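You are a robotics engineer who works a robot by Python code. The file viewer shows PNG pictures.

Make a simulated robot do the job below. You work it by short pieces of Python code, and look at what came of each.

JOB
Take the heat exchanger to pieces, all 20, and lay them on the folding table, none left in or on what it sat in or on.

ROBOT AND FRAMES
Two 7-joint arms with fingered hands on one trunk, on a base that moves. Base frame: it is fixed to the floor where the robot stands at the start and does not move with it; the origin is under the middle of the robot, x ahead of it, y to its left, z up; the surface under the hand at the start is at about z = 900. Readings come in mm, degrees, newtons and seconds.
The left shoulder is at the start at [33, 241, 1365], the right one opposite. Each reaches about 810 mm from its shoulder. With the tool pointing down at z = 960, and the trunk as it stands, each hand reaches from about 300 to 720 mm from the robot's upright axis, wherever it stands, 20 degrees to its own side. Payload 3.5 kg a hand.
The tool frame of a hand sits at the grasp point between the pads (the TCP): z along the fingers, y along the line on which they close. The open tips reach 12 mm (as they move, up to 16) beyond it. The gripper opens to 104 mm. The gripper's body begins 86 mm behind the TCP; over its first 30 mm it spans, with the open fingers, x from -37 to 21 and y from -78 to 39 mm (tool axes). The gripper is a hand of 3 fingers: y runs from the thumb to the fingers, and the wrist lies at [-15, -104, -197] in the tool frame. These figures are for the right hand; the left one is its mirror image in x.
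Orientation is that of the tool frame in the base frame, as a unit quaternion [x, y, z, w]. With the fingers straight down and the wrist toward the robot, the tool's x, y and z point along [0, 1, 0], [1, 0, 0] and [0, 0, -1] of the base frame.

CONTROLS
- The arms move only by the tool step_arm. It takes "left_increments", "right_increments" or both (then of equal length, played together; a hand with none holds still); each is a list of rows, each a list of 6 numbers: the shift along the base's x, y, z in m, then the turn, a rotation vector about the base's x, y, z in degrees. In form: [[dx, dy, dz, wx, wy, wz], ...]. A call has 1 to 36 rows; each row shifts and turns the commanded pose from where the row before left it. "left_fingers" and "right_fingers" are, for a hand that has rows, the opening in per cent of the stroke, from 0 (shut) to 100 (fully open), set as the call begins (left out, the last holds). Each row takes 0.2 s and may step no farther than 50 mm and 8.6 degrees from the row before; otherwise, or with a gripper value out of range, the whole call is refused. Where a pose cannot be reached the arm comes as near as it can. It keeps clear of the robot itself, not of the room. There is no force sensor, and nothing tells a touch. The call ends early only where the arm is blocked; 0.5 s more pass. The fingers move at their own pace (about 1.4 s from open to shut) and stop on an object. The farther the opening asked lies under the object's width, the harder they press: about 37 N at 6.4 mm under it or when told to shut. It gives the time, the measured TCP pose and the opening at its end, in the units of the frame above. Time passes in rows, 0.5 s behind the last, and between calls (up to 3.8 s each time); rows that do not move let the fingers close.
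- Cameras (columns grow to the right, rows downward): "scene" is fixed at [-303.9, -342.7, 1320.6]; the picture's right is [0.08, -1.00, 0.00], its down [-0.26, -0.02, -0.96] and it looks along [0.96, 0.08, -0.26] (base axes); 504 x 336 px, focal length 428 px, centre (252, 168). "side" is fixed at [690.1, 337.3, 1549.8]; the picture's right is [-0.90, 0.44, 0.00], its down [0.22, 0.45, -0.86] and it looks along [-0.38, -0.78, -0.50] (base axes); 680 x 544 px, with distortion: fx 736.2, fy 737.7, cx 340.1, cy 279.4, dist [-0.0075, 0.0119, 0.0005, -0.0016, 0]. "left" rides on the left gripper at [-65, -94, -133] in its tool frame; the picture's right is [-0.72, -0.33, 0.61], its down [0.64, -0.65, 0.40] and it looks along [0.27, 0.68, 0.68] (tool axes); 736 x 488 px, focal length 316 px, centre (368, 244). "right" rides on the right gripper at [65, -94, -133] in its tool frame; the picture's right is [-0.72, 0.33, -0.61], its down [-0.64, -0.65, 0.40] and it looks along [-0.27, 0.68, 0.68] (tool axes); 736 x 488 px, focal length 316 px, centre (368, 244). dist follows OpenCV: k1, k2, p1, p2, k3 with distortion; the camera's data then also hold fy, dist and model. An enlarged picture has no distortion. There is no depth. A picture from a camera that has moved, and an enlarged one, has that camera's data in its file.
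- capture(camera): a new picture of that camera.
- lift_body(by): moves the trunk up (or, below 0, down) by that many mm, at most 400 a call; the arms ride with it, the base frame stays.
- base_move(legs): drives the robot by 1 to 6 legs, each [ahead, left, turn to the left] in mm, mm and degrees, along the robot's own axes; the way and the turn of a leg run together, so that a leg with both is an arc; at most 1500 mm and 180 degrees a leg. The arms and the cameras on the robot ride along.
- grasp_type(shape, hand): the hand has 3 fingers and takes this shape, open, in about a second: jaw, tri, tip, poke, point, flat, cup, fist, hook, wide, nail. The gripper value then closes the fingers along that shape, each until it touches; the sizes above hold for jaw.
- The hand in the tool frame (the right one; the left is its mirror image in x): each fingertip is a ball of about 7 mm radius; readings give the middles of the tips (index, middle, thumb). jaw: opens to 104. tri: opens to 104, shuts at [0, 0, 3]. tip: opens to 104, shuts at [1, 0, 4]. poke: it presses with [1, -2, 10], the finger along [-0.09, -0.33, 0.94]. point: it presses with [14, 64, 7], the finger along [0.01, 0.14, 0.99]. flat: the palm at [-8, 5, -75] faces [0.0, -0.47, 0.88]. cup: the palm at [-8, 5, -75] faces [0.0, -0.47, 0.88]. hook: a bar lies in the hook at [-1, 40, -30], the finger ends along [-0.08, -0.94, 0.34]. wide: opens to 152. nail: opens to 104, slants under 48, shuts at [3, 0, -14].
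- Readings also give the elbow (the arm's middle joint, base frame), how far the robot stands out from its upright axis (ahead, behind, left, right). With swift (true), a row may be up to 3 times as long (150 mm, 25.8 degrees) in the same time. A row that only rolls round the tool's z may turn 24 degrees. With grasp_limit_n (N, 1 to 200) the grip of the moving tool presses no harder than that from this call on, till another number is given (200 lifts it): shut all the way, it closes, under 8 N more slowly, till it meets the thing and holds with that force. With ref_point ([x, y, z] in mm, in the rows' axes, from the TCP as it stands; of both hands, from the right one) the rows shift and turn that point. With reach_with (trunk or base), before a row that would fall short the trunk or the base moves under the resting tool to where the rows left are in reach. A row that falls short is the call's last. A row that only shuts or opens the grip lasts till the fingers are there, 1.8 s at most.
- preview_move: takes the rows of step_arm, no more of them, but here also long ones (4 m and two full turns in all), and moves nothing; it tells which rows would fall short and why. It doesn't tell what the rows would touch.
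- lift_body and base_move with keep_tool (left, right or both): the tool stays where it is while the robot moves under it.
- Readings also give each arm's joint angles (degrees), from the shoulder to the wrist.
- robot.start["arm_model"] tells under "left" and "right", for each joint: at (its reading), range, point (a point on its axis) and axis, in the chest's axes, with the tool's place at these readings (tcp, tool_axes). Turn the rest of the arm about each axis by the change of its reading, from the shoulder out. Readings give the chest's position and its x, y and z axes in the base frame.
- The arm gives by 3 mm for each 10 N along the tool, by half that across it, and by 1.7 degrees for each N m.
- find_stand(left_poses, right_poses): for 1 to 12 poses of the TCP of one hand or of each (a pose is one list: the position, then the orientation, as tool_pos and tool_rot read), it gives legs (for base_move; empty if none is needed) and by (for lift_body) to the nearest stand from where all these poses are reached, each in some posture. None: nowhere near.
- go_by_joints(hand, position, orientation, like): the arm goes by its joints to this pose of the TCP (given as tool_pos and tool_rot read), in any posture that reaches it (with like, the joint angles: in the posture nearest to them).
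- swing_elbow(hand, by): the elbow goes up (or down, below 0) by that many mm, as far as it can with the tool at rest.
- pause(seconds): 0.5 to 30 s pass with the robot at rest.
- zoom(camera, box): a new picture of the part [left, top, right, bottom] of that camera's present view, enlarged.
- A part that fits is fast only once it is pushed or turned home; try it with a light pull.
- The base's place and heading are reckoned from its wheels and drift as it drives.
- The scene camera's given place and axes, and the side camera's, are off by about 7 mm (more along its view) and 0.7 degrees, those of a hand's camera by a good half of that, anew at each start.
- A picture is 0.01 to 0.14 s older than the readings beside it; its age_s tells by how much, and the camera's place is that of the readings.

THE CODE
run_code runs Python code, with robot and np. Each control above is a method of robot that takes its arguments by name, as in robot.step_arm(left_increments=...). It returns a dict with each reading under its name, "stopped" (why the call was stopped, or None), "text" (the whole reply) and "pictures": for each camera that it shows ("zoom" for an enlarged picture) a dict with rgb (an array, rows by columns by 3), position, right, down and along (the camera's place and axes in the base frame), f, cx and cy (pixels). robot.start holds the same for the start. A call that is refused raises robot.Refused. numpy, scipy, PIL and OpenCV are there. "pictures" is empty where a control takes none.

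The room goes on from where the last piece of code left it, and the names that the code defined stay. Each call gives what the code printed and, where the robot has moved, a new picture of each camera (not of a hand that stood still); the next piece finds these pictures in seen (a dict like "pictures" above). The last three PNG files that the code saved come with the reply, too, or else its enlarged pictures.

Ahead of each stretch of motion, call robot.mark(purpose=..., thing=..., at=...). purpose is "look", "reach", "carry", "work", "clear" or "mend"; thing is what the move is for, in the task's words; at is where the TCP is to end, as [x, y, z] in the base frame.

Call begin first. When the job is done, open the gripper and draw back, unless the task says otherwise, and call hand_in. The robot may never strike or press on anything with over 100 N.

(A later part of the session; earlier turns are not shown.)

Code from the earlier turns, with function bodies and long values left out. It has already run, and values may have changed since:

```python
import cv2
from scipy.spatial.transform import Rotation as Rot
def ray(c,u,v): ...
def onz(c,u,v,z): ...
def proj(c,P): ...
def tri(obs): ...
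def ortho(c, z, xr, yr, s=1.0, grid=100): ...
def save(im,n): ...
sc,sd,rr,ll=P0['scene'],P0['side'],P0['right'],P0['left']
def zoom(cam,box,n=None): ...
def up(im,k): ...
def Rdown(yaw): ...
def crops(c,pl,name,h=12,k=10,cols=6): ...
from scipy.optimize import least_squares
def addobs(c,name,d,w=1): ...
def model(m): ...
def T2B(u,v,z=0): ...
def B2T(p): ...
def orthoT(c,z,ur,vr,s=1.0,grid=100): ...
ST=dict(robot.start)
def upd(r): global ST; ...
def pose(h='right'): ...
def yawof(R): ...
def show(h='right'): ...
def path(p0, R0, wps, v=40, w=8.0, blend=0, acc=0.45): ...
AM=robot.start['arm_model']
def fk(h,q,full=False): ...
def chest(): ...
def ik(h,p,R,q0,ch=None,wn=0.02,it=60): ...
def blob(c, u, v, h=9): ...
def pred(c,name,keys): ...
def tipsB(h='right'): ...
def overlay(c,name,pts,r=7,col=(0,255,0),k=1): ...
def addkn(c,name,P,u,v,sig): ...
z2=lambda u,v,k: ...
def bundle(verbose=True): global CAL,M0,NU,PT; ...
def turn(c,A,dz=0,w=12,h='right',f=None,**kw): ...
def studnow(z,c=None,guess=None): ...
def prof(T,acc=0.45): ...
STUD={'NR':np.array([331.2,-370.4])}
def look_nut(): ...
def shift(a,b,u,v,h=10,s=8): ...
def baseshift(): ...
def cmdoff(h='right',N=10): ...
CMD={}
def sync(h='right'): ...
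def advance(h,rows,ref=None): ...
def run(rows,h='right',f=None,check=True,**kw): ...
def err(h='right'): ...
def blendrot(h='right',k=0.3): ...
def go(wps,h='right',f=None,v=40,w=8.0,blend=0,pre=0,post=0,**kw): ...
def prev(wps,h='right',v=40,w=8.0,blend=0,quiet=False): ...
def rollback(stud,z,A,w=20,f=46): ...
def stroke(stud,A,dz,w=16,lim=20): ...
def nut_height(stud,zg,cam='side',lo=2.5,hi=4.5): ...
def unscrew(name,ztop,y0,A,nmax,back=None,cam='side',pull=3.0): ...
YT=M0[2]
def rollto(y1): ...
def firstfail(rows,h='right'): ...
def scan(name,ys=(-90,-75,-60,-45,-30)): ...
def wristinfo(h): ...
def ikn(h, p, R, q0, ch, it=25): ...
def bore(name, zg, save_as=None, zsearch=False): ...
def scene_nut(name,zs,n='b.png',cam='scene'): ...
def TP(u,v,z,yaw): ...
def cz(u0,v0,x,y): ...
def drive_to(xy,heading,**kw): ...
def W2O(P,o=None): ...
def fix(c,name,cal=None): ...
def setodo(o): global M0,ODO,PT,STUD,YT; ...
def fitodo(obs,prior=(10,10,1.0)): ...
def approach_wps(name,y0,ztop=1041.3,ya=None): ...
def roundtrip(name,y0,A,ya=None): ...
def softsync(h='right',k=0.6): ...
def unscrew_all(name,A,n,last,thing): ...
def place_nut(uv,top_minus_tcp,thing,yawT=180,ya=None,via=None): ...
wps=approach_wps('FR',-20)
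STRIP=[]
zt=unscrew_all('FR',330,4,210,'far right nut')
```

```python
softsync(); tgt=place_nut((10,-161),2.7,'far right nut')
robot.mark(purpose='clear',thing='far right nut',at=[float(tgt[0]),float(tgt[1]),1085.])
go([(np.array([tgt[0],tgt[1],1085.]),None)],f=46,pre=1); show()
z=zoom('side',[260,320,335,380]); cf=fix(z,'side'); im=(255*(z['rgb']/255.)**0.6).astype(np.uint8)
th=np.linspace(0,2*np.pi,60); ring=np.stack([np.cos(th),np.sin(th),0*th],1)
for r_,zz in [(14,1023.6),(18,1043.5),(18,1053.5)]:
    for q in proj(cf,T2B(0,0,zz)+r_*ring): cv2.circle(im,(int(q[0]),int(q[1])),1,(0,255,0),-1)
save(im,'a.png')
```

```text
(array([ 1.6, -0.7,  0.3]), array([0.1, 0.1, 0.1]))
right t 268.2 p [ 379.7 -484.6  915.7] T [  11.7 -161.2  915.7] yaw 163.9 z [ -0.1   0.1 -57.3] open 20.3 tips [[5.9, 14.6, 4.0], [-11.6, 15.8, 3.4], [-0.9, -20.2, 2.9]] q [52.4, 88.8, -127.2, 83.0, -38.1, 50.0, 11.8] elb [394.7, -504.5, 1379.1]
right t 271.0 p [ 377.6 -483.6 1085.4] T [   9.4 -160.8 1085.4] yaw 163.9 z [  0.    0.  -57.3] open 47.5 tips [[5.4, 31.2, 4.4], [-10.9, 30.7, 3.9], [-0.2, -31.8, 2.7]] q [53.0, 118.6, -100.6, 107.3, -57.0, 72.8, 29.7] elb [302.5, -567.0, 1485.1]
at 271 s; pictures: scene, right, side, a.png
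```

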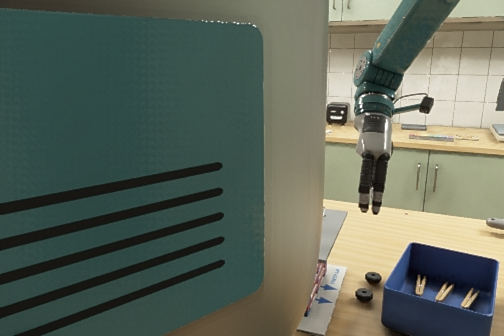

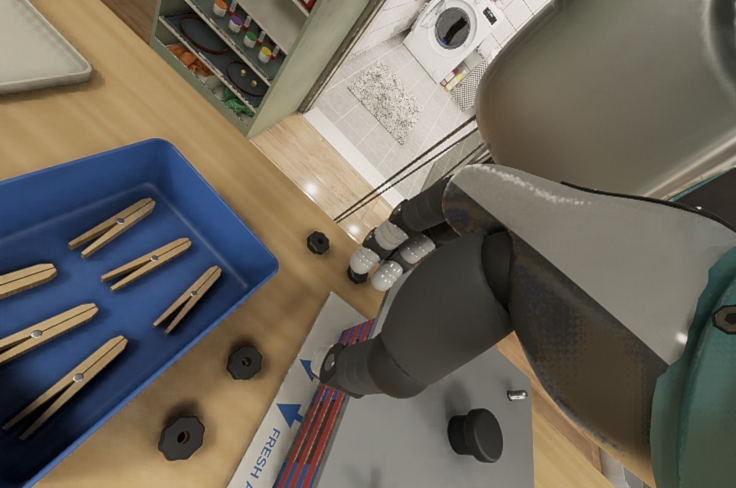

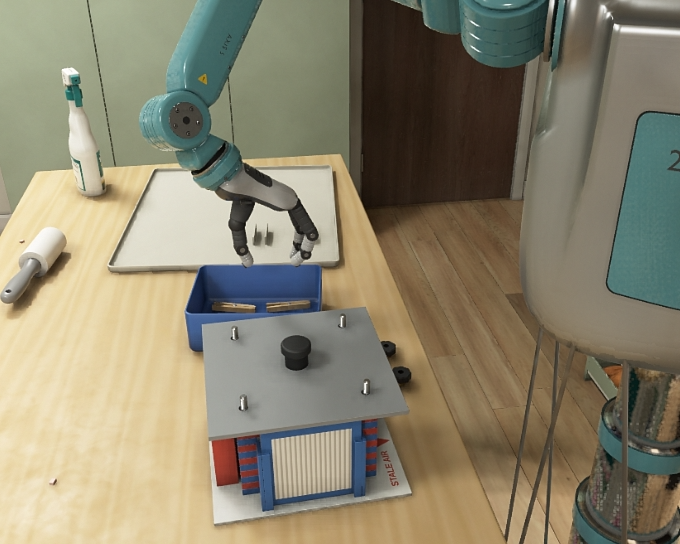

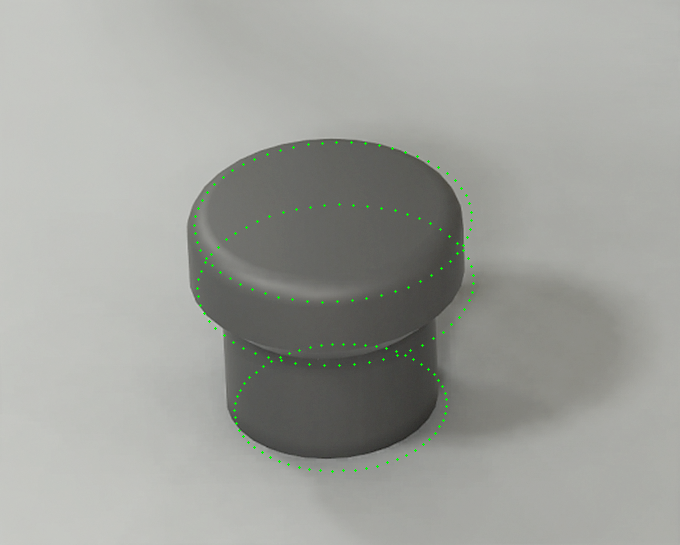

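```python
fs,fc=fix(sd,'side'),fix(sc,'scene')
for nm,o in [('roller tip',[(fs,6,297),(fc,490,222.5)]),('box rim far left',[(fs,185,312),(fc,411,243)])]:
    q,e=tri(o); print(nm,B2T(q),e)
for uv in [(108,268),(341,263)]: print('tray',B2T(onz(fs,*uv,905)))
print('box far right',B2T(onz(fc,499,260,985)),B2T(onz(fs,199,266,985)))
KNOB=T2B(1.0,-1.6,1039.5); OFFK=np.array([-1.0,0.5,0])
R=Rdown(YT+95); q=KNOB-R.apply(OFFK); p=CMD['right'][0]
LID=T2B(270,-357,0)
wps=[(q+[0,0,44],R),(q,None,18)]
print(prev(wps+[(q+[0,0,45],None),(LID+[0,0,1085],[0,0,-90])],blend=10))
robot.mark(purpose='reach',thing='lid of the heat exchanger',at=q.tolist())
softsync(); go(wps,f=60,blend=14); show(); print(err())
z=zoom('side',[245,300,345,380],'a.png'); z=zoom('right',[280,230,440,410],'b.png')
```

```text
roller tip [ 426.5 -412.5  922.3] [0.6, 0.6]
box rim far left [ 134.  -232.1  967.4] [2.0, 2.0]
tray [ 274.4 -514.2  905. ]
tray [-142.4 -448.8  905. ]
box far right [  68.9 -367.7  985. ] [ 109.4 -340.9  985. ]
27 every row is in reach
True
right t 274.3 p [ 413.5 -328.  1038.8] T [   0.5   -1.4 1038.8] yaw 79.1 z [ -0.1  -0.1 -57.3] open 60.0 tips [[6.9, 38.4, 4.0], [-11.0, 37.5, 4.5], [0.6, -39.5, 3.3]] q [53.5, 114.9, -110.0, 124.7, -30.5, 9.7, 84.3] elb [312.6, -561.6, 1465.4]
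(array([ 0.6,  0.7, -0.7]), array([-0.1,  0.1,  0.3]))
at 274 s; pictures: scene, right, side, a.png, b.png
```

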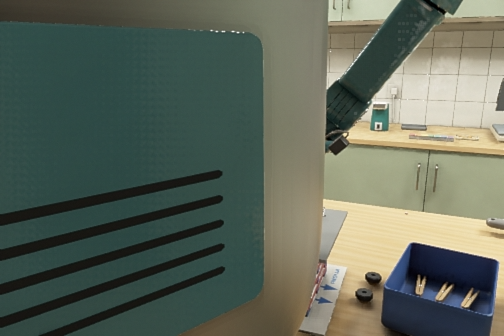

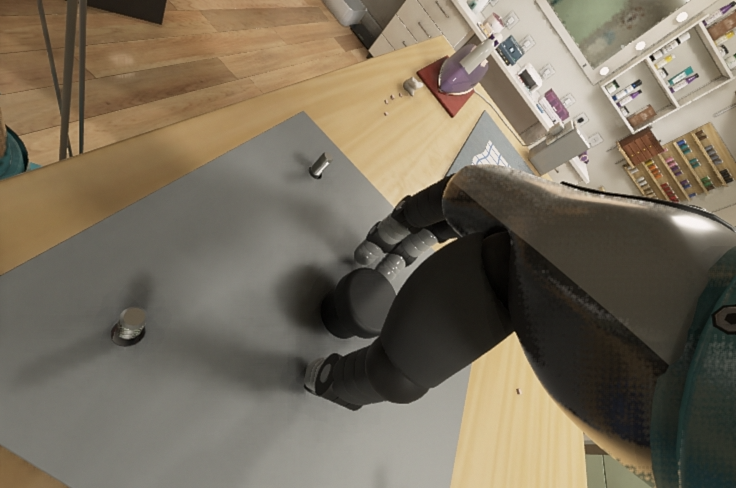

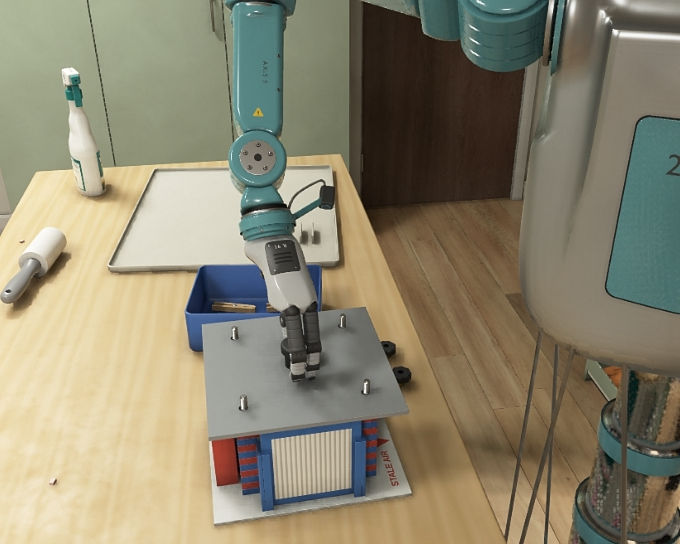

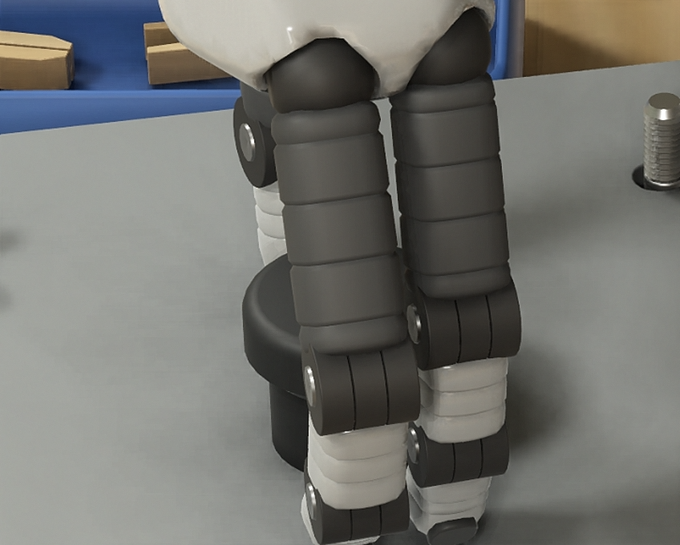

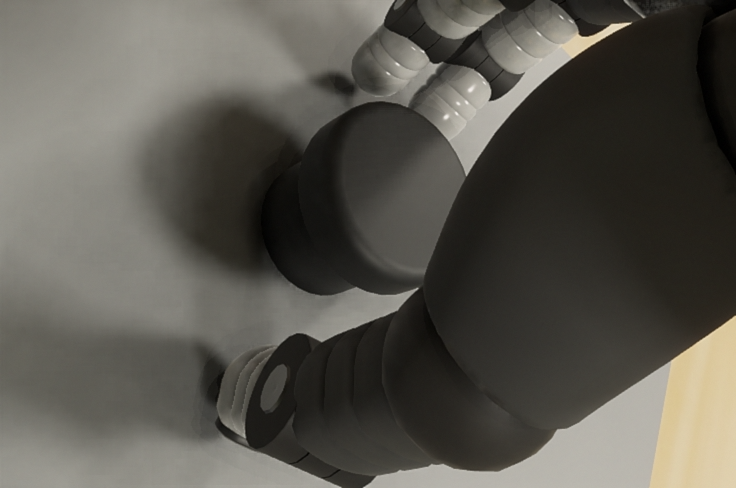

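```python
run([[0]*6],f=0,grasp_limit_n=35); show()
robot.mark(purpose='carry',thing='lid of the heat exchanger',at=(LID+[0,0,921]).tolist())
p=CMD['right'][0]; go([(p+[0,0,48],None)],v=12); show(); print(err())
z=zoom('side',[180,270,430,470],'a.png'); z=zoom('scene',[290,170,400,300],'b.png')
```

```text
right t 276.6 p [ 413.4 -327.7 1039.2] T [   0.3   -1.1 1039.2] yaw 79.0 z [ -0.1   0.4 -57.3] open 20.5 tips [[6.0, 16.7, 3.8], [-12.1, 15.7, 3.5], [-0.2, -18.4, 1.8]] q [54.4, 115.1, -110.7, 124.6, -30.3, 10.0, 83.9] elb [312.2, -562.9, 1464.5]
right t 278.3 p [ 412.4 -328.9 1088.8] T [  -0.3   -2.6 1088.8] yaw 79.0 z [ -0.   -0.1 -57.3] open 18.6 tips [[8.7, 14.8, 4.9], [-11.3, 18.7, 4.0], [-0.8, -16.6, 1.6]] q [45.1, 122.5, -97.9, 130.2, -30.0, 13.4, 88.4] elb [295.4, -559.4, 1507.9]
(array([-0.5, -0.2,  1.3]), array([-0.1,  0. ,  0.2]))
at 278 s; pictures: scene, right, side, a.png, b.png
```

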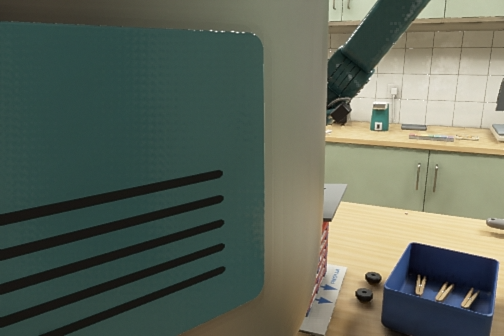

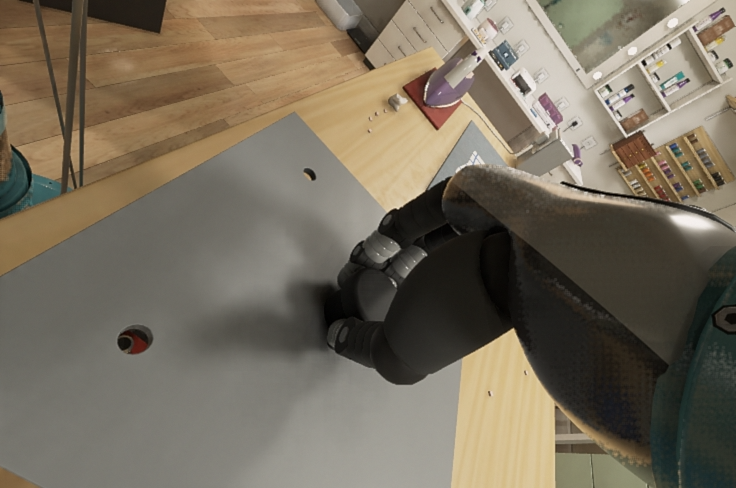

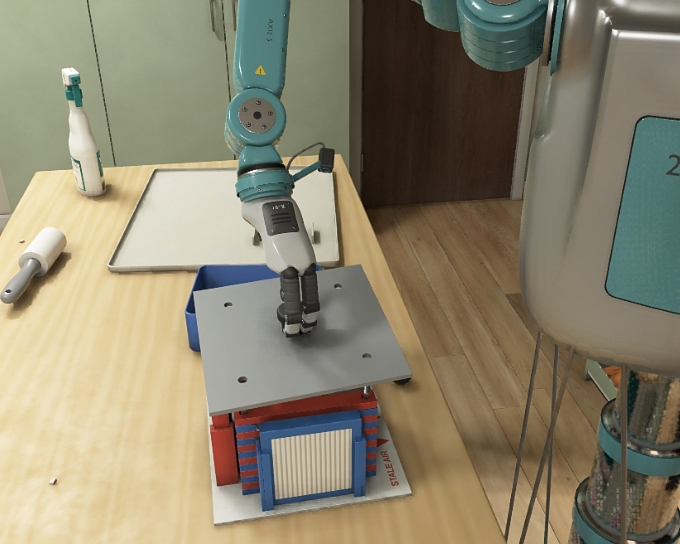

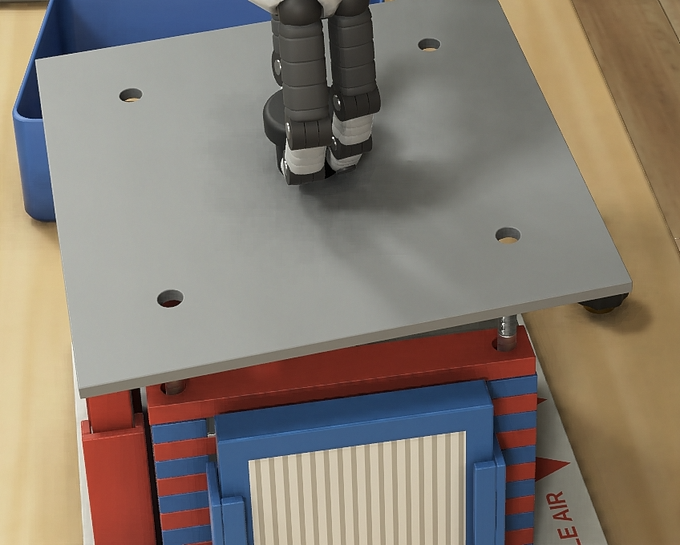

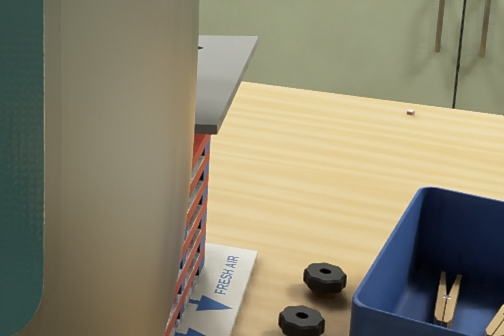

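```python
zs=zoom('side',[180,250,430,450],'a.png'); c8=robot.capture(camera='right')['pictures']['right']
def fitpose(obs,x0):
    def res(x):
        R=Rot.from_rotvec(np.radians(x[3:])); return np.concatenate([(proj(c,x[:3]+R.apply(P))-[u,v])/(c['f']/500) for c,P,u,v in obs])
    s=least_squares(res,x0); return s.x,np.sqrt(np.mean(s.fun**2))
zz=dict(zs); 
fz=fix(zs,'side'); k=680/250; dy=20*k
L=109
obs=[(fz,[L,-L,0],36,58+dy),(fz,[L,L,0],79,389+dy),(fz,[-L,L,0],633,285+dy),(fz,[69,-69,0],130.5,95+dy),(fz,[-69,-69,0],429,44+dy),(fz,[69,69,0],170,297.5+dy),(fz,[-69,69,0],508,234.5+dy)]
f8=fix(c8,'right'); obs+=[(f8,[-L,L,0],296,112),(f8,[-69,69,0],309.3,174),(f8,[-69,-69,0],135,339)]
x,e=fitpose(obs,np.r_[T2B(0,0,1070),0,0,YT]); print(B2T(x[:3]),x[3:],x[5]-YT,e)
Rl=Rot.from_rotvec(np.radians(x[3:])); print([B2T(x[:3]+Rl.apply([a*L,b*L,-5])).round(1).tolist() for a in(1,-1) for b in(1,-1)])
```

```text
[   1.4   -1.4 1073.8] [ -4.7   3.4 -13.9] 2.2647617148200254 0.5819574662261578
[[105.5, 110.7, 1054.0], [114.5, -106.3, 1073.1], [-112.1, 102.6, 1064.5], [-103.1, -114.4, 1083.6]]
at 278 s; pictures: a.png
```

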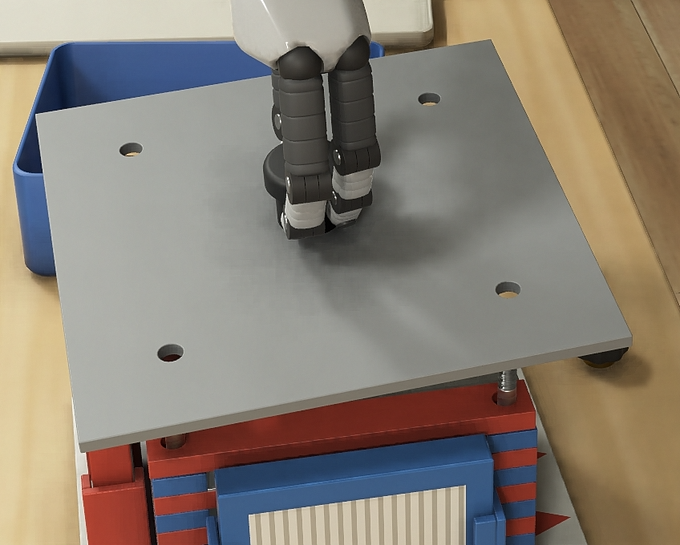

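```python
def held(xfit):
    p,R=pose(); Rl=Rot.from_rotvec(np.radians(xfit[3:])); return R.inv().apply(xfit[:3]-p),R.inv()*Rl
def hand_for(rel,pos,Rl):
    Rh=Rl*rel[1].inv(); return np.array(pos)-Rh.apply(rel[0]),Rh
rel=held(x)
Rt=Rot.from_rotvec([0,0,np.radians(YT-90-2)])
q,Rh=hand_for(rel,LID+[0,0,1085],Rt); p,R=CMD['right']
wps=[(p+[0,0,16],None),(q,Rh)]
if prev(wps,v=34,w=6,blend=12):
    go(wps,v=34,w=6,blend=12); show(); print(err())
```

```text
18 every row is in reach
right t 282.5 p [ 572.7 -742.  1099.4] T [ 268.9 -354.5 1099.4] yaw -15.3 z [  4.  -4. -57.] open 18.6 tips [[6.8, 15.0, 3.6], [-12.2, 17.9, 2.8], [0.5, -16.7, 1.8]] q [64.9, 120.9, -123.4, 66.8, 2.7, 11.4, 118.4] elb [274.0, -582.5, 1454.5]
(array([ 1.1, -0.4, -0.3]), array([ 0.2, -0.3, -0.1]))
at 283 s; pictures: scene, right, side
```

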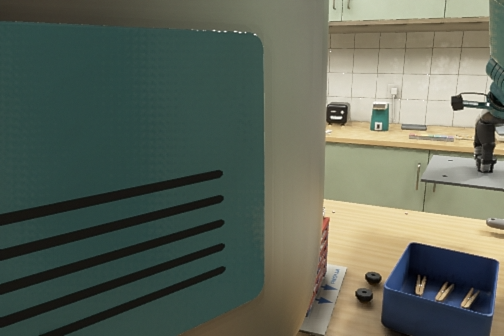

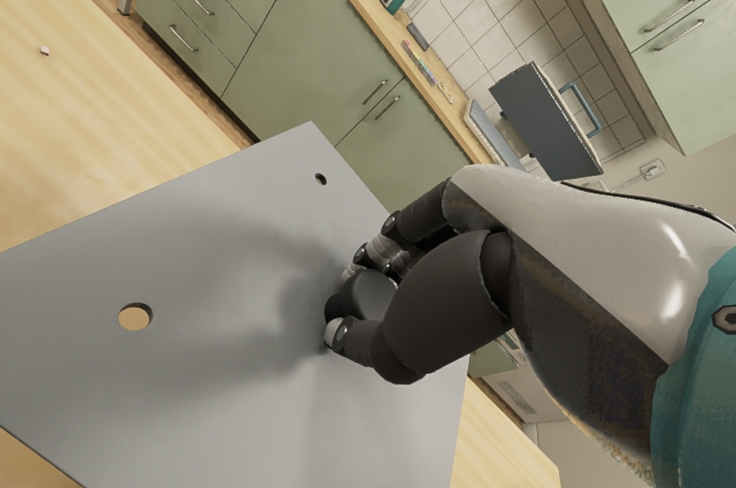

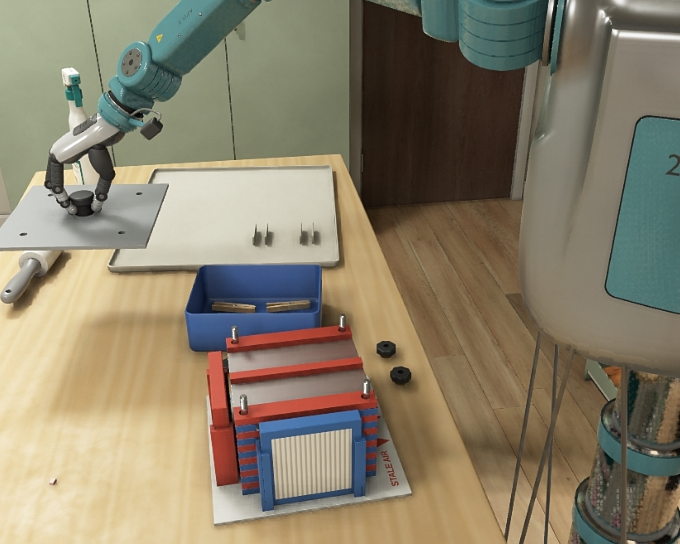

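```python
zs=zoom('side',[0,140,180,284],'a.png'); c8=seen['right']
zt_=zoom('side',[190,300,410,530],'b.png'); save(up(zt_['rgb'],1.6),'b.png')
crops(c8,[('corner',311,121),('h',321,179),('h',135,317)],'c.png',h=20,k=6,cols=3)
```

```text
at 283 s; pictures: a.png, b.png, c.png
```

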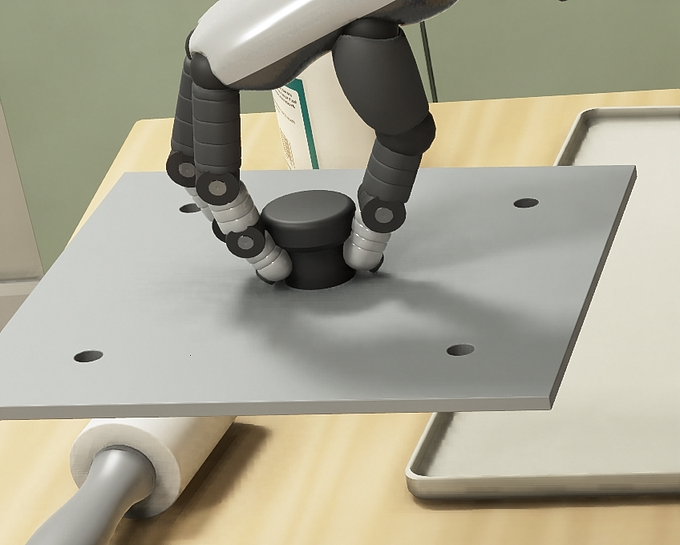

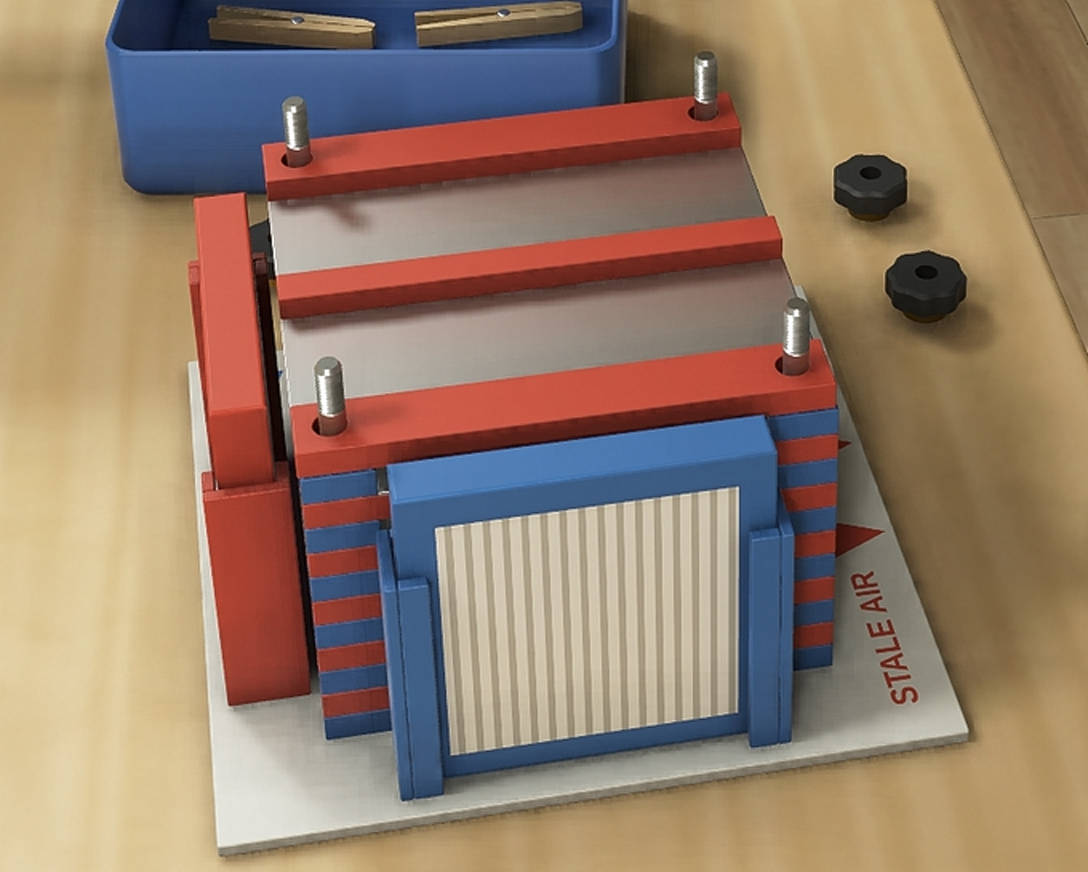

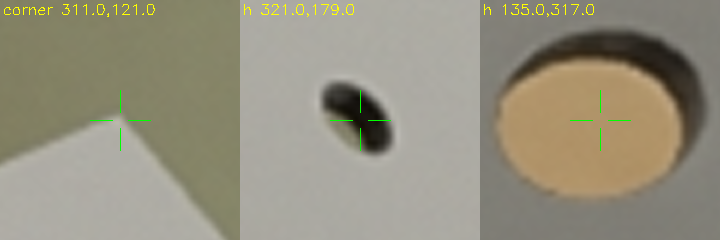

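```python
fz=fix(zs,'side'); f8=fix(c8,'right')
# now in table axes: far = +u
obs=[(fz,[L,-L,0],125,171.5),(fz,[-L,-L,0],636,165),(fz,[-L,L,0],550,398),(fz,[-69,-69,0],525.5,203),(fz,[69,69,0],88.5,356),(fz,[-69,69,0],461,350),
     (f8,[L,L,0],310.7,119.8),(f8,[69,69,0],320.4,178.7),(f8,[-69,69,0],135.3,316)]
x,e=fitpose(obs,np.r_[T2B(270,-357,1085),0,0,YT]); print(B2T(x[:3]),x[3:],x[5]-YT,e)
Rl=Rot.from_rotvec(np.radians(x[3:])); print([B2T(x[:3]+Rl.apply([a*L,b*L,-5])).round(1).tolist() for a in(1,-1) for b in(1,-1)])
rel=held(x); q,Rh=hand_for(rel,LID+[0,0,1085],Rot.from_rotvec([0,0,np.radians(YT-2)])); print(q,CMD['right'][0],Rh.as_matrix()[:,2]*57.3)
```

```text
[ 271.1 -358.3 1086.2] [ -0.2  -0.9 -23.6] -7.409839576699635 0.5486941902582144
[[393.3, -264.2, 1082.9], [365.2, -480.4, 1083.0], [177.2, -236.1, 1079.3], [149.1, -452.3, 1079.4]]
[ 571.8 -740.7 1098.3] [ 571.6 -741.6 1099.7] [  3.5  -3.3 -57.1]
at 283 s; pictures: none, as the robot has not moved
```

```python
r=upd(robot.lift_body(by=-145)); show(); print(ST['chest position'],ST['chest axes'],ST['left_tool_pos'],ST['left_elbow']); print([l for l in r['text'].split('\n') if 'short' in l or 'reach' in l])
sync('right'); sync('left')
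q,Rh=hand_for(rel,LID+[0,0,905.3],Rot.from_rotvec([0,0,np.radians(YT-2)]))
wps=[(q+[0,0,8],Rh,20),(q,None,8)]; prev(wps)
```

```text
right t 284.9 p [ 571.8 -741.2  955.3] T [ 267.8 -354.   955.3] yaw -15.0 z [  4.  -4. -57.] open 18.8 tips [[6.8, 15.0, 3.6], [-8.9, 17.0, 3.1], [0.6, -17.5, 1.4]] q [63.8, 119.6, -127.9, 64.8, 32.0, 15.8, 94.3] elb [297.2, -561.1, 1320.7]
[7.8, -125.1, 1268.6] [[0.7114, 0.698, -0.0818], [-0.7003, 0.7138, 0.0003], [0.0586, 0.0571, 0.9966]] [383.0, 205.2, 1227.7] [100.4, 232.0, 1245.0]
[]
4 every row is in reach
at 285 s; pictures: scene, right, left, side
```

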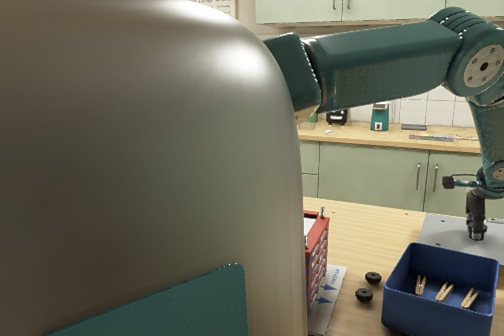

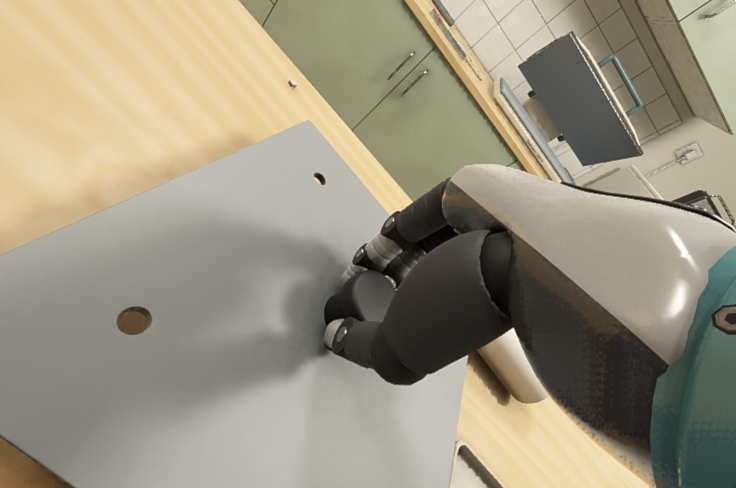

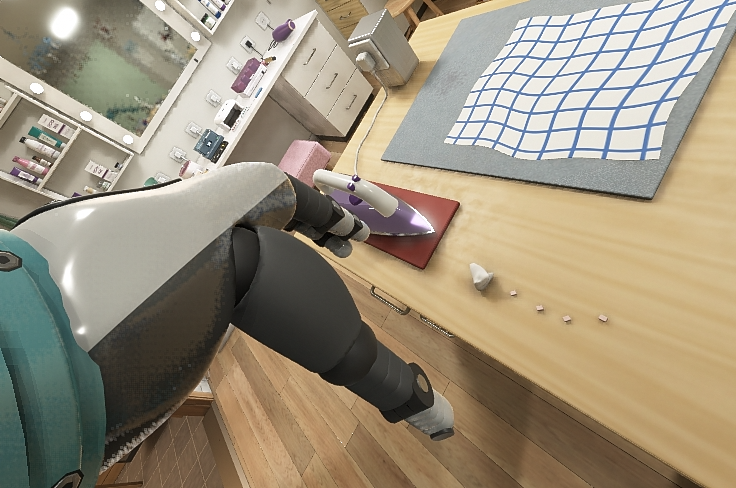

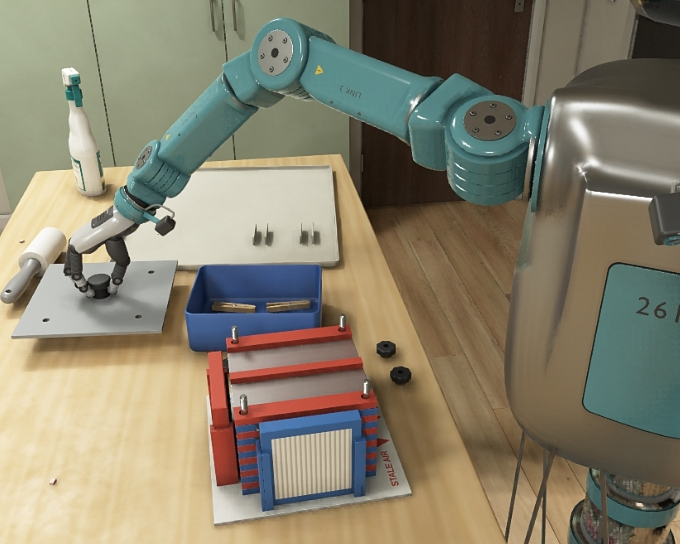

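```python
go([(q+[0,0,9],Rh,20),(q+[0,0,0.3],None,8)]); show(); print(err())
p=CMD['right'][0]
robot.mark(purpose='clear',thing='lid of the heat exchanger',at=(p+[0,0,70]).tolist())
go([(p+[0,0,70],Rdown(yawof(CMD['right'][1])))],f=54,pre=1,v=30,w=3); show()
zs=zoom('side',[0,220,220,396],'a.png')
```

```text
right t 286.0 p [ 573.6 -740.   920.8] T [ 269.2 -352.4  920.8] yaw -10.0 z [  3.2  -3.7 -57.1] open 18.7 tips [[6.2, 15.4, 3.5], [-11.0, 16.7, 3.4], [0.6, -17.5, 1.4]] q [76.0, 115.3, -140.1, 56.3, 31.6, 21.4, 90.2] elb [305.0, -562.5, 1279.1]
(array([1.8, 0.7, 1.9]), array([-0.4,  0.3, -0.1]))
right t 288.5 p [ 574.3 -740.6  989.1] T [ 270.  -352.7  989.1] yaw -10.0 z [  0.1  -0.3 -57.3] open 56.2 tips [[5.8, 34.8, 4.0], [-10.9, 34.6, 3.7], [-0.3, -35.7, 2.2]] q [51.6, 116.4, -125.1, 56.9, 29.5, 31.3, 103.3] elb [321.7, -547.5, 1330.2]
at 288 s; pictures: scene, right, side, a.png
```

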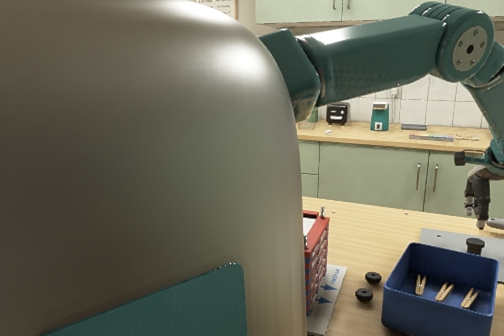

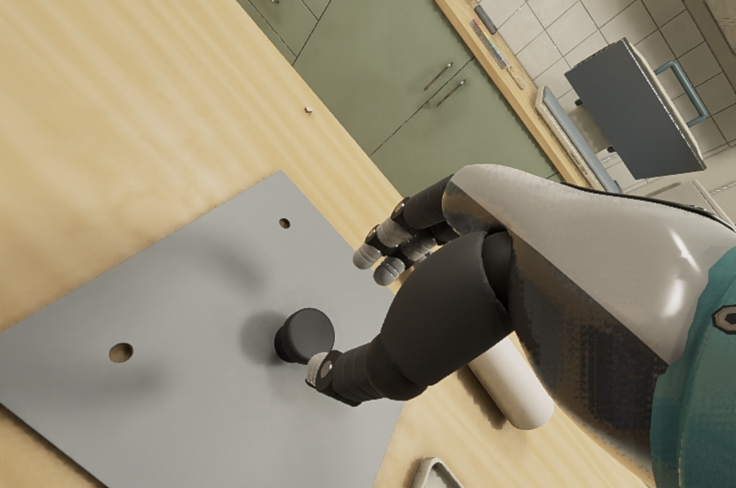

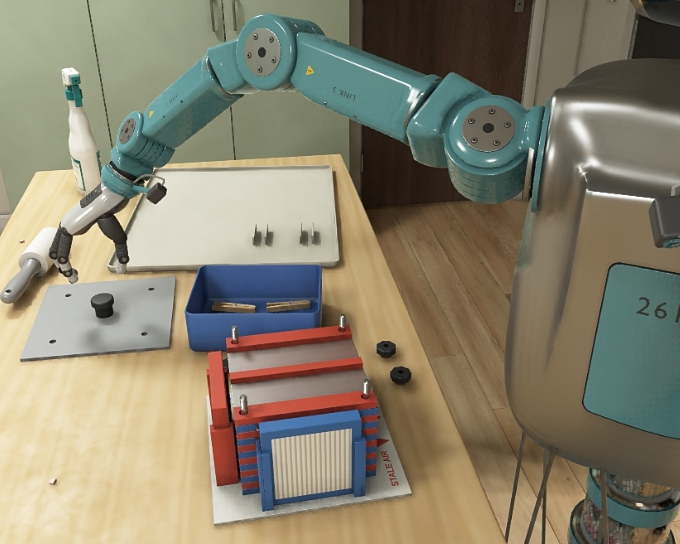

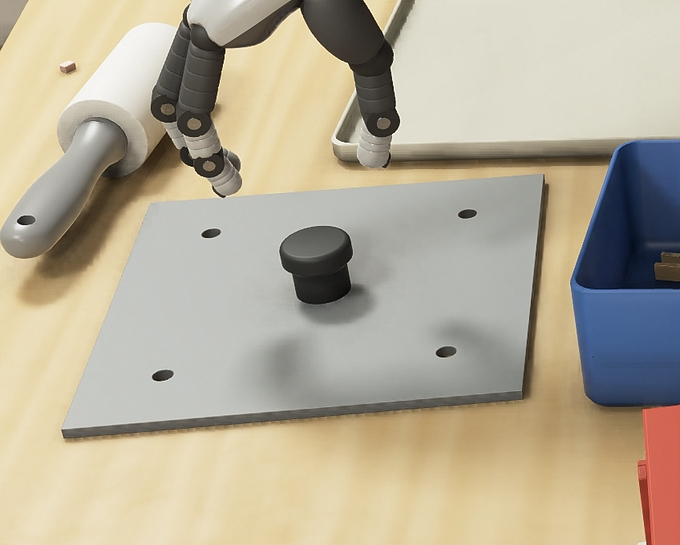

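```python
fz=fix(zs,'side'); f8=fix(seen['right'],'right')
obs=[(fz,[L,-L,0],150,202.5),(fz,[-L,-L,0],542.5,174),(fz,[-L,L,0],522,391),(fz,[L,L,0],61.5,429.5),(fz,[-69,-69,0],467,213.5),(fz,[69,69,0],163,375),(fz,[-69,69,0],446,351.5),(fz,[69,-69,0],211,233),
     (f8,[L,L,0],281,169.5),(f8,[69,69,0],284,223),(f8,[-69,69,0],120.5,352.5)]
x,e=fitpose(obs,np.r_[T2B(270,-357,905),0,0,YT]); print(B2T(x[:3]),x[3:],x[5]-YT,e)
print([B2T(x[:3]+Rot.from_rotvec(np.radians(x[3:])).apply([a*L,b*L,-5])).round(1).tolist() for a in(1,-1) for b in(1,-1)])
ft=fix(zt_,'side'); K=1.6
def onT(c,u,v,axis,val,k=1):
    o,d=ray(c,*z2(u,v,k)); a=B2T(o); dd=B2T(o+d)-a; return a+dd*(val-a[axis])/dd[axis]
print('outer rib corners',[onT(ft,*p_,2,1018.4,K).round(1).tolist() for p_ in [(262,145),(731,93),(267,176),(741,125),(292,405),(821,340),(297,450),(836,383)]])
print('mid rib top',[onT(ft,*p_,2,1018.4,K).round(1).tolist() for p_ in [(277,276),(774,215),(279,294),(782,236)]])
print('mid rib foot',onT(ft,281,319,1,6,K),onT(ft,781,257,1,6,K))
print('layers',[onT(ft,*p_,1,80,K).round(1).tolist() for p_ in [(297,450),(299,477),(301,504),(305,528),(308,554),(311,578),(313,602),(316,626),(319,650),(321,672),(323,696),(325,719),(327,740)]])
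for z in (1008,1012,1016): print(z,'blue filter top',[onT(ft,*p_,2,z,K).round(1).tolist() for p_ in [(388,463),(767,416),(394,503),(776,455)]],'red',[onT(ft,*p_,2,z,K).round(1).tolist() for p_ in [(195,197),(246,193),(207,413),(265,407)]])
print('blue filter bottom',onT(ft,444,779,2,904.5,K),onT(ft,748,735,2,904.5,K),'guide feet',onT(ft,401,800,2,904.5,K),onT(ft,442,795,2,904.5,K),onT(ft,752,747,2,904.5,K),onT(ft,791,741,2,904.5,K), 'red guide',onT(ft,229,706,2,904.5,K),onT(ft,310,694,2,904.5,K))
print('guide top',onT(ft,384,588,1,110,K),onT(ft,792,534,1,110,K))
```

```text
[ 268.6 -357.3  905.4] [ -0.1   0.2 -19.1] -2.8832268881027083 0.24013271369818223
[[382.9, -254.0, 899.7], [372.0, -471.7, 900.3], [165.2, -243.0, 900.5], [154.2, -460.7, 901.1]]
outer rib corners [[80.7, -80.7, 1018.4], [-80.3, -80.5, 1018.4], [80.2, -62.2, 1018.4], [-79.6, -60.6, 1018.4], [80.3, 56.6, 1018.4], [-79.4, 57.7, 1018.4], [80.3, 77.0, 1018.4], [-79.1, 78.3, 1018.4]]
mid rib top [[80.5, -7.0, 1018.4], [-79.4, -7.9, 1018.4], [80.5, 2.4, 1018.4], [-79.4, 3.7, 1018.4]]
mid rib foot [  80.7    6.  1011.4] [ -78.6    6.  1011.8]
layers [[80.3, 80.0, 1021.0], [80.5, 80.0, 1010.9], [80.7, 80.0, 1000.7], [80.2, 80.0, 991.4], [80.0, 80.0, 981.3], [79.8, 80.0, 971.8], [79.9, 80.0, 962.3], [79.7, 80.0, 952.7], [79.5, 80.0, 942.9], [79.5, 80.0, 933.8], [79.6, 80.0, 923.9], [79.7, 80.0, 914.2], [79.7, 80.0, 905.3]]
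1008 blue filter top [[54.5, 75.6, 1008.0], [-58.5, 76.9, 1008.0], [54.6, 93.1, 1008.0], [-57.3, 94.5, 1008.0]] red [[104.4, -69.8, 1008.0], [87.6, -68.8, 1008.0], [105.4, 42.6, 1008.0], [88.2, 43.2, 1008.0]]
1012 blue filter top [[54.8, 80.3, 1012.0], [-57.4, 81.5, 1012.0], [54.8, 97.7, 1012.0], [-56.2, 99.0, 1012.0]] red [[104.2, -64.1, 1012.0], [87.5, -63.1, 1012.0], [105.2, 47.5, 1012.0], [88.2, 48.1, 1012.0]]
1016 blue filter top [[55.0, 84.9, 1016.0], [-56.4, 86.2, 1016.0], [55.0, 102.2, 1016.0], [-55.2, 103.5, 1016.0]] red [[104.1, -58.4, 1016.0], [87.5, -57.3, 1016.0], [105.1, 52.4, 1016.0], [88.2, 53.0, 1016.0]]
blue filter bottom [ 46.2 101.9 904.5] [-47.9 102.6 904.5] guide feet [ 59.8 107.6 904.5] [ 47.5 108.1 904.5] [-48.  107.7 904.5] [-60.3 107.6 904.5] red guide [108.6  59.1 904.5] [ 83.4  58.9 904.5]
guide top [ 60. 110. 992.] [-58.8 110.  991. ]
at 288 s; pictures: none, as the robot has not moved
```

```python
def ribtop(k): return 1018.6-9.5*(k-1)
OFFP=np.array([-1.0,0,0])
def plate_grasp(k,yawT,c=(0,0),dz=0):
    R=Rdown(YT+yawT); return T2B(c[0],c[1],ribtop(k)-8.5+11+dz)-R.apply(OFFP),R
softsync(); blendrot()
q,R=plate_grasp(1,90,(0.3,-1.5)); p=CMD['right'][0]
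wps=[(p+[0,0,40],None),(T2B(150,-190,1075),[0,0,35]),(np.array([q[0],q[1],1072]),R),(q+[0,0,14],None,22)]
if prev(wps,blend=22):
    robot.mark(purpose='reach',thing='plate 1 (top) of the heat exchanger',at=q.tolist())
    go(wps,blend=22,f=28); show(); print(err())
    za=zoom('right',[200,180,480,420],'a.png'); zb=zoom('side',[240,320,340,400],'b.png')
```

```text
16 right hand would fall short: row 11, 12, 13, 14 (row 11: joint 1, 2 at its end (1 is at the shoulder); short by 9.0 mm and 2.0 degrees; another posture of the arm reaches the last pose; with reach_with the robot looks for a place from which the rows are in reach)
at 288 s; pictures: scene, side
```

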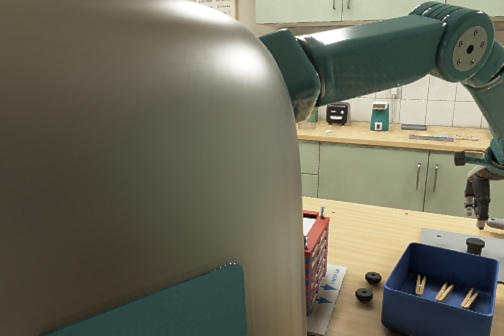

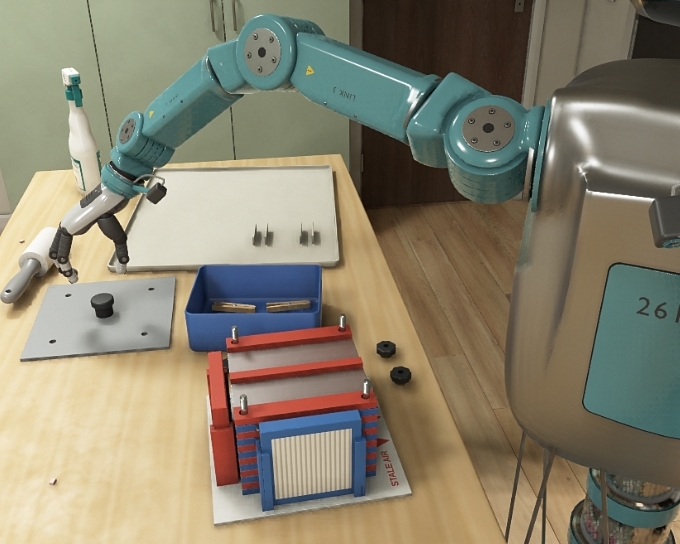

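```python
def all_post(p,R,ch=None,h='right',n=120,seed=0):
    ch=ch or chest(); rg=np.array(AM[h]['range']); rs=np.random.RandomState(seed); out=[]
    for i in range(n):
        q,e,el=ik(h,p,R,rs.uniform(rg[:,0],rg[:,1]),ch,it=40)
        if e<0.5: out.append((q,el,np.minimum(q-rg[:,0],rg[:,1]-q).min()))
    return out
def summ(p,R,ch=None,n=100):
    o=all_post(p,R,ch,n=n); o.sort(key=lambda a:-a[1][2]); last=None
    for q,el,m in o:
        if last is None or np.abs(q-last).max()>25: print('  ',q.round().astype(int),B2T(el).round().astype(int),round(m)); last=q
for yt in (90,180):
  for z in (1068,):
    print(yt,z); summ(T2B(0,0,z),Rdown(YT+yt))
```

```text
90 1068
   [ 170   24  101  139 -118  -52 -166] [ -64  -28 1523] 0
   [170  24 101 139  62  52  14] [ -64  -28 1523] 0
   [ 170   24  101  139 -118  -52 -166] [ -64  -28 1523] 0
   [170  24 101 139  62  52  14] [ -63  -28 1523] 0
   [ 163   22  101  139 -114  -58 -170] [ -53    1 1515] 2
   [146  20  99 139  74  75   4] [ -29   71 1479] 5
   [ 50 147 -83 139 -28  30 101] [-144 -257 1437] 0
   [123  17  96 139  81  98  -2] [  -6  141 1398] 5
   [ 67 146 -85 139 -49  39 122] [-158 -293 1379] 1
   [115  16  94 139  83 106  -3] [   0  158 1362] 5
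   [ 77 145 -87 139 -57  46 130] [-163 -307 1339] 2
   [109  16  93 139  84 112  -4] [   3  166 1336] 3
   [ 83 145 -88 139 119 -51 -47] [-165 -313 1315] 2
   [ 84 145 -89 139 -62  52 134] [-166 -313 1312] 2
   [111 145 -94 139 107 -73 -36] [-165 -309 1202] 2
   [-66  35  86 139 106 -76 -35] [-164 -305 1189] 0
   [-66  35  86 139 -74  76 145] [-164 -305 1189] 0
   [-66  35  86 139 106 -76 -35] [-164 -305 1188] 0
   [133 147 -97 139 -79  93 149] [-153 -272 1117] 0
   [133 147 -97 139 101 -93 -31] [-153 -272 1117] 0
   [-44  33  82 139 100 -95 -31] [-151 -266 1108] 5
   [-23  30  80 139 -85 114 152] [-129 -201 1046] 1
   [ -22   30   80  139   95 -115  -28] [-128 -199 1044] 0
180 1068
   [168  29 131 122  -1  62   8] [ -37  -22 1504] 2
   [ -7 147 -48 122  -7  62  15] [ -34  -49 1500] 0
   [145  13 122 122  26  68 -22] [ -50  104 1481] 22
   [ 10 134 -47 122 -25  68  36] [ -26 -132 1464] 13
   [  37  121  -55  122  139  -80 -125] [ -19 -203 1391] 22
   [ 42 119 -57 122 -44  83  58] [ -18 -211 1376] 22
   [114   0 104 122  50  91 -51] [ -63  218 1361] 22
   [ 49 117 -61 122 -46  85  61] [ -17 -218 1361] 22
   [112  -1 102 122  51  93 -52] [ -64  221 1353] 22
   [ 63 114 -69 122 -49  91  66] [ -17 -229 1328] 22
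   [ 105   -2   98  122 -126  -99  123] [ -65  231 1319] 16
   [105  -2  97 122  54  99 -57] [ -65  232 1316] 16
   [ 79 113 -80 122 -53  96  70] [ -16 -236 1296] 19
   [ 99  -3  93 122  56 105 -61] [ -66  236 1287] 10
   [  96   -3   92  122 -123 -107  117] [ -66  237 1275] 8
   [  92  112  -88  122  125 -100 -107] [ -16 -237 1273] 15
   [  92   -3   88  122 -121 -111  115] [ -66  237 1253] 4
   [ 112  113 -102  122  -57  107   78] [ -17 -236 1235] 8
   [ 88  -2  86 122  60 114 -68] [ -66  235 1233] 1
   [-66  67  76 122 -58 108  78] [ -17 -235 1231] 0
   [ 87  -2  85 122  60 115 -68] [ -66  234 1231] 0
   [ -66   67   76  122  122 -108 -102] [ -17 -235 1230] 0
   [ 87  -2  85 122  60 115 -68] [ -66  234 1230] 0
   [  87   -2   85  122 -120 -115  112] [ -66  234 1230] 0
   [-63  67  74 122 -58 109  79] [ -17 -234 1224] 3
   [ -62   67   74  122  122 -110 -101] [ -17 -233 1222] 4
   [ 125  114 -111  122  -59  112   81] [ -17 -231 1209] 3
   [ -54   65   69  122  121 -113  -99] [ -17 -230 1206] 2
   [ 127  115 -112  122  -59  113   82] [ -17 -230 1205] 2
   [-53  65  68 122 -59 113  82] [ -17 -230 1205] 2
   [ -53   65   68  122  121 -113  -98] [ -17 -229 1203] 2
at 288 s; pictures: none, as the robot has not moved
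```

```python
def chest_at(xy,hd,z):
    zs_=np.array([1268.6,1365.3,1413.9]); cx=np.polyval(np.polyfit(zs_,[29.4,12.1,7.6],2),z); pt=np.polyval(np.polyfit(zs_,[.0818,.0355,.0211],2),z)
    Rz=Rot.from_rotvec([0,0,np.radians(hd)]); return np.array([xy[0],xy[1],z])+Rz.apply([cx,0,0]),(Rz*Rot.from_rotvec([0,pt,0])).as_matrix()
def sh_w(ch,p,R):
    s=ch[0]+ch[1]@np.array([20,-240.5,0]); w=np.array(p)+R.apply([-15.1,-104.4,-197.3]); return s,np.linalg.norm(w-s)
bx=ST['robot x, y, heading']; q0=np.array(ST['right_joint angles'])
for z in (1268,1290,1310,1330,1350):
    ch=chest_at(bx[:2],bx[2],z); q1=q0
    for P,yt in [(T2B(200,-250,1070),20),(T2B(100,-130,1070),55),(T2B(0,0,1068),90)]:
        q1,e,el=ikn('right',P,Rdown(YT+yt),q1,ch,it=40)
    print(z,B2T(sh_w(ch,P,Rdown(0))[0]).round(),q1.round(),round(e,1),B2T(el).round(),[round(sh_w(ch,T2B(u,v,912),Rdown(YT+y))[1]) for u,v,y in [(402,-150,0),(402,20,0),(234,-150,90),(234,20,90)]])
```

```text
1268 [-227.  -20. 1266.] [ 33. 147. -80. 139.   6.  27.  69.] 15.3 [-116. -206. 1478.] [567, 549, 554, 506]
1290 [-230.  -24. 1289.] [ 31. 145. -82. 139.   9.  23.  64.] 0.0 [-106. -208. 1495.] [575, 558, 561, 515]
1310 [-232.  -28. 1309.] [ 31. 140. -83. 138.  10.  19.  61.] 0.0 [ -90. -215. 1500.] [582, 567, 568, 524]
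1330 [-233.  -31. 1329.] [ 31. 135. -85. 137.   9.  16.  60.] 0.0 [ -76. -223. 1502.] [590, 576, 575, 533]
1350 [-235.  -33. 1349.] [ 32. 131. -87. 136.   9.  13.  59.] 0.0 [ -63. -230. 1503.] [599, 585, 584, 543]
at 288 s; pictures: none, as the robot has not moved
```

```python
q,R=plate_grasp(1,90,(0.3,-1.5))
robot.mark(purpose='reach',thing='plate 1 (top) of the heat exchanger',at=q.tolist())
r=upd(robot.lift_body(by=26)); sync('right'); sync('left'); print(ST['chest position']); p=CMD['right'][0]
wps=[(T2B(215,-280,1062),[0,0,18]),(np.array([q[0],q[1],1066]),R),(q+[0,0,14],None,22)]
prev(wps,blend=15)
prev(wps+[(q,None),(np.array([q[0],q[1],1068]),None),(T2B(402,-150,1040),[0,0,-92]),(T2B(402,-150,912),None)],blend=10)
```

```text
[4.1, -128.7, 1293.3]
15 every row is in reach
31 right hand would fall short: row 30, 31 (row 30: joint 1 at its end (1 is at the shoulder); short by 19.0 mm and 0.0 degrees; another posture of the arm reaches the last pose; with reach_with the robot looks for a place from which the rows are in reach)
at 290 s; pictures: scene, right, left, side
```

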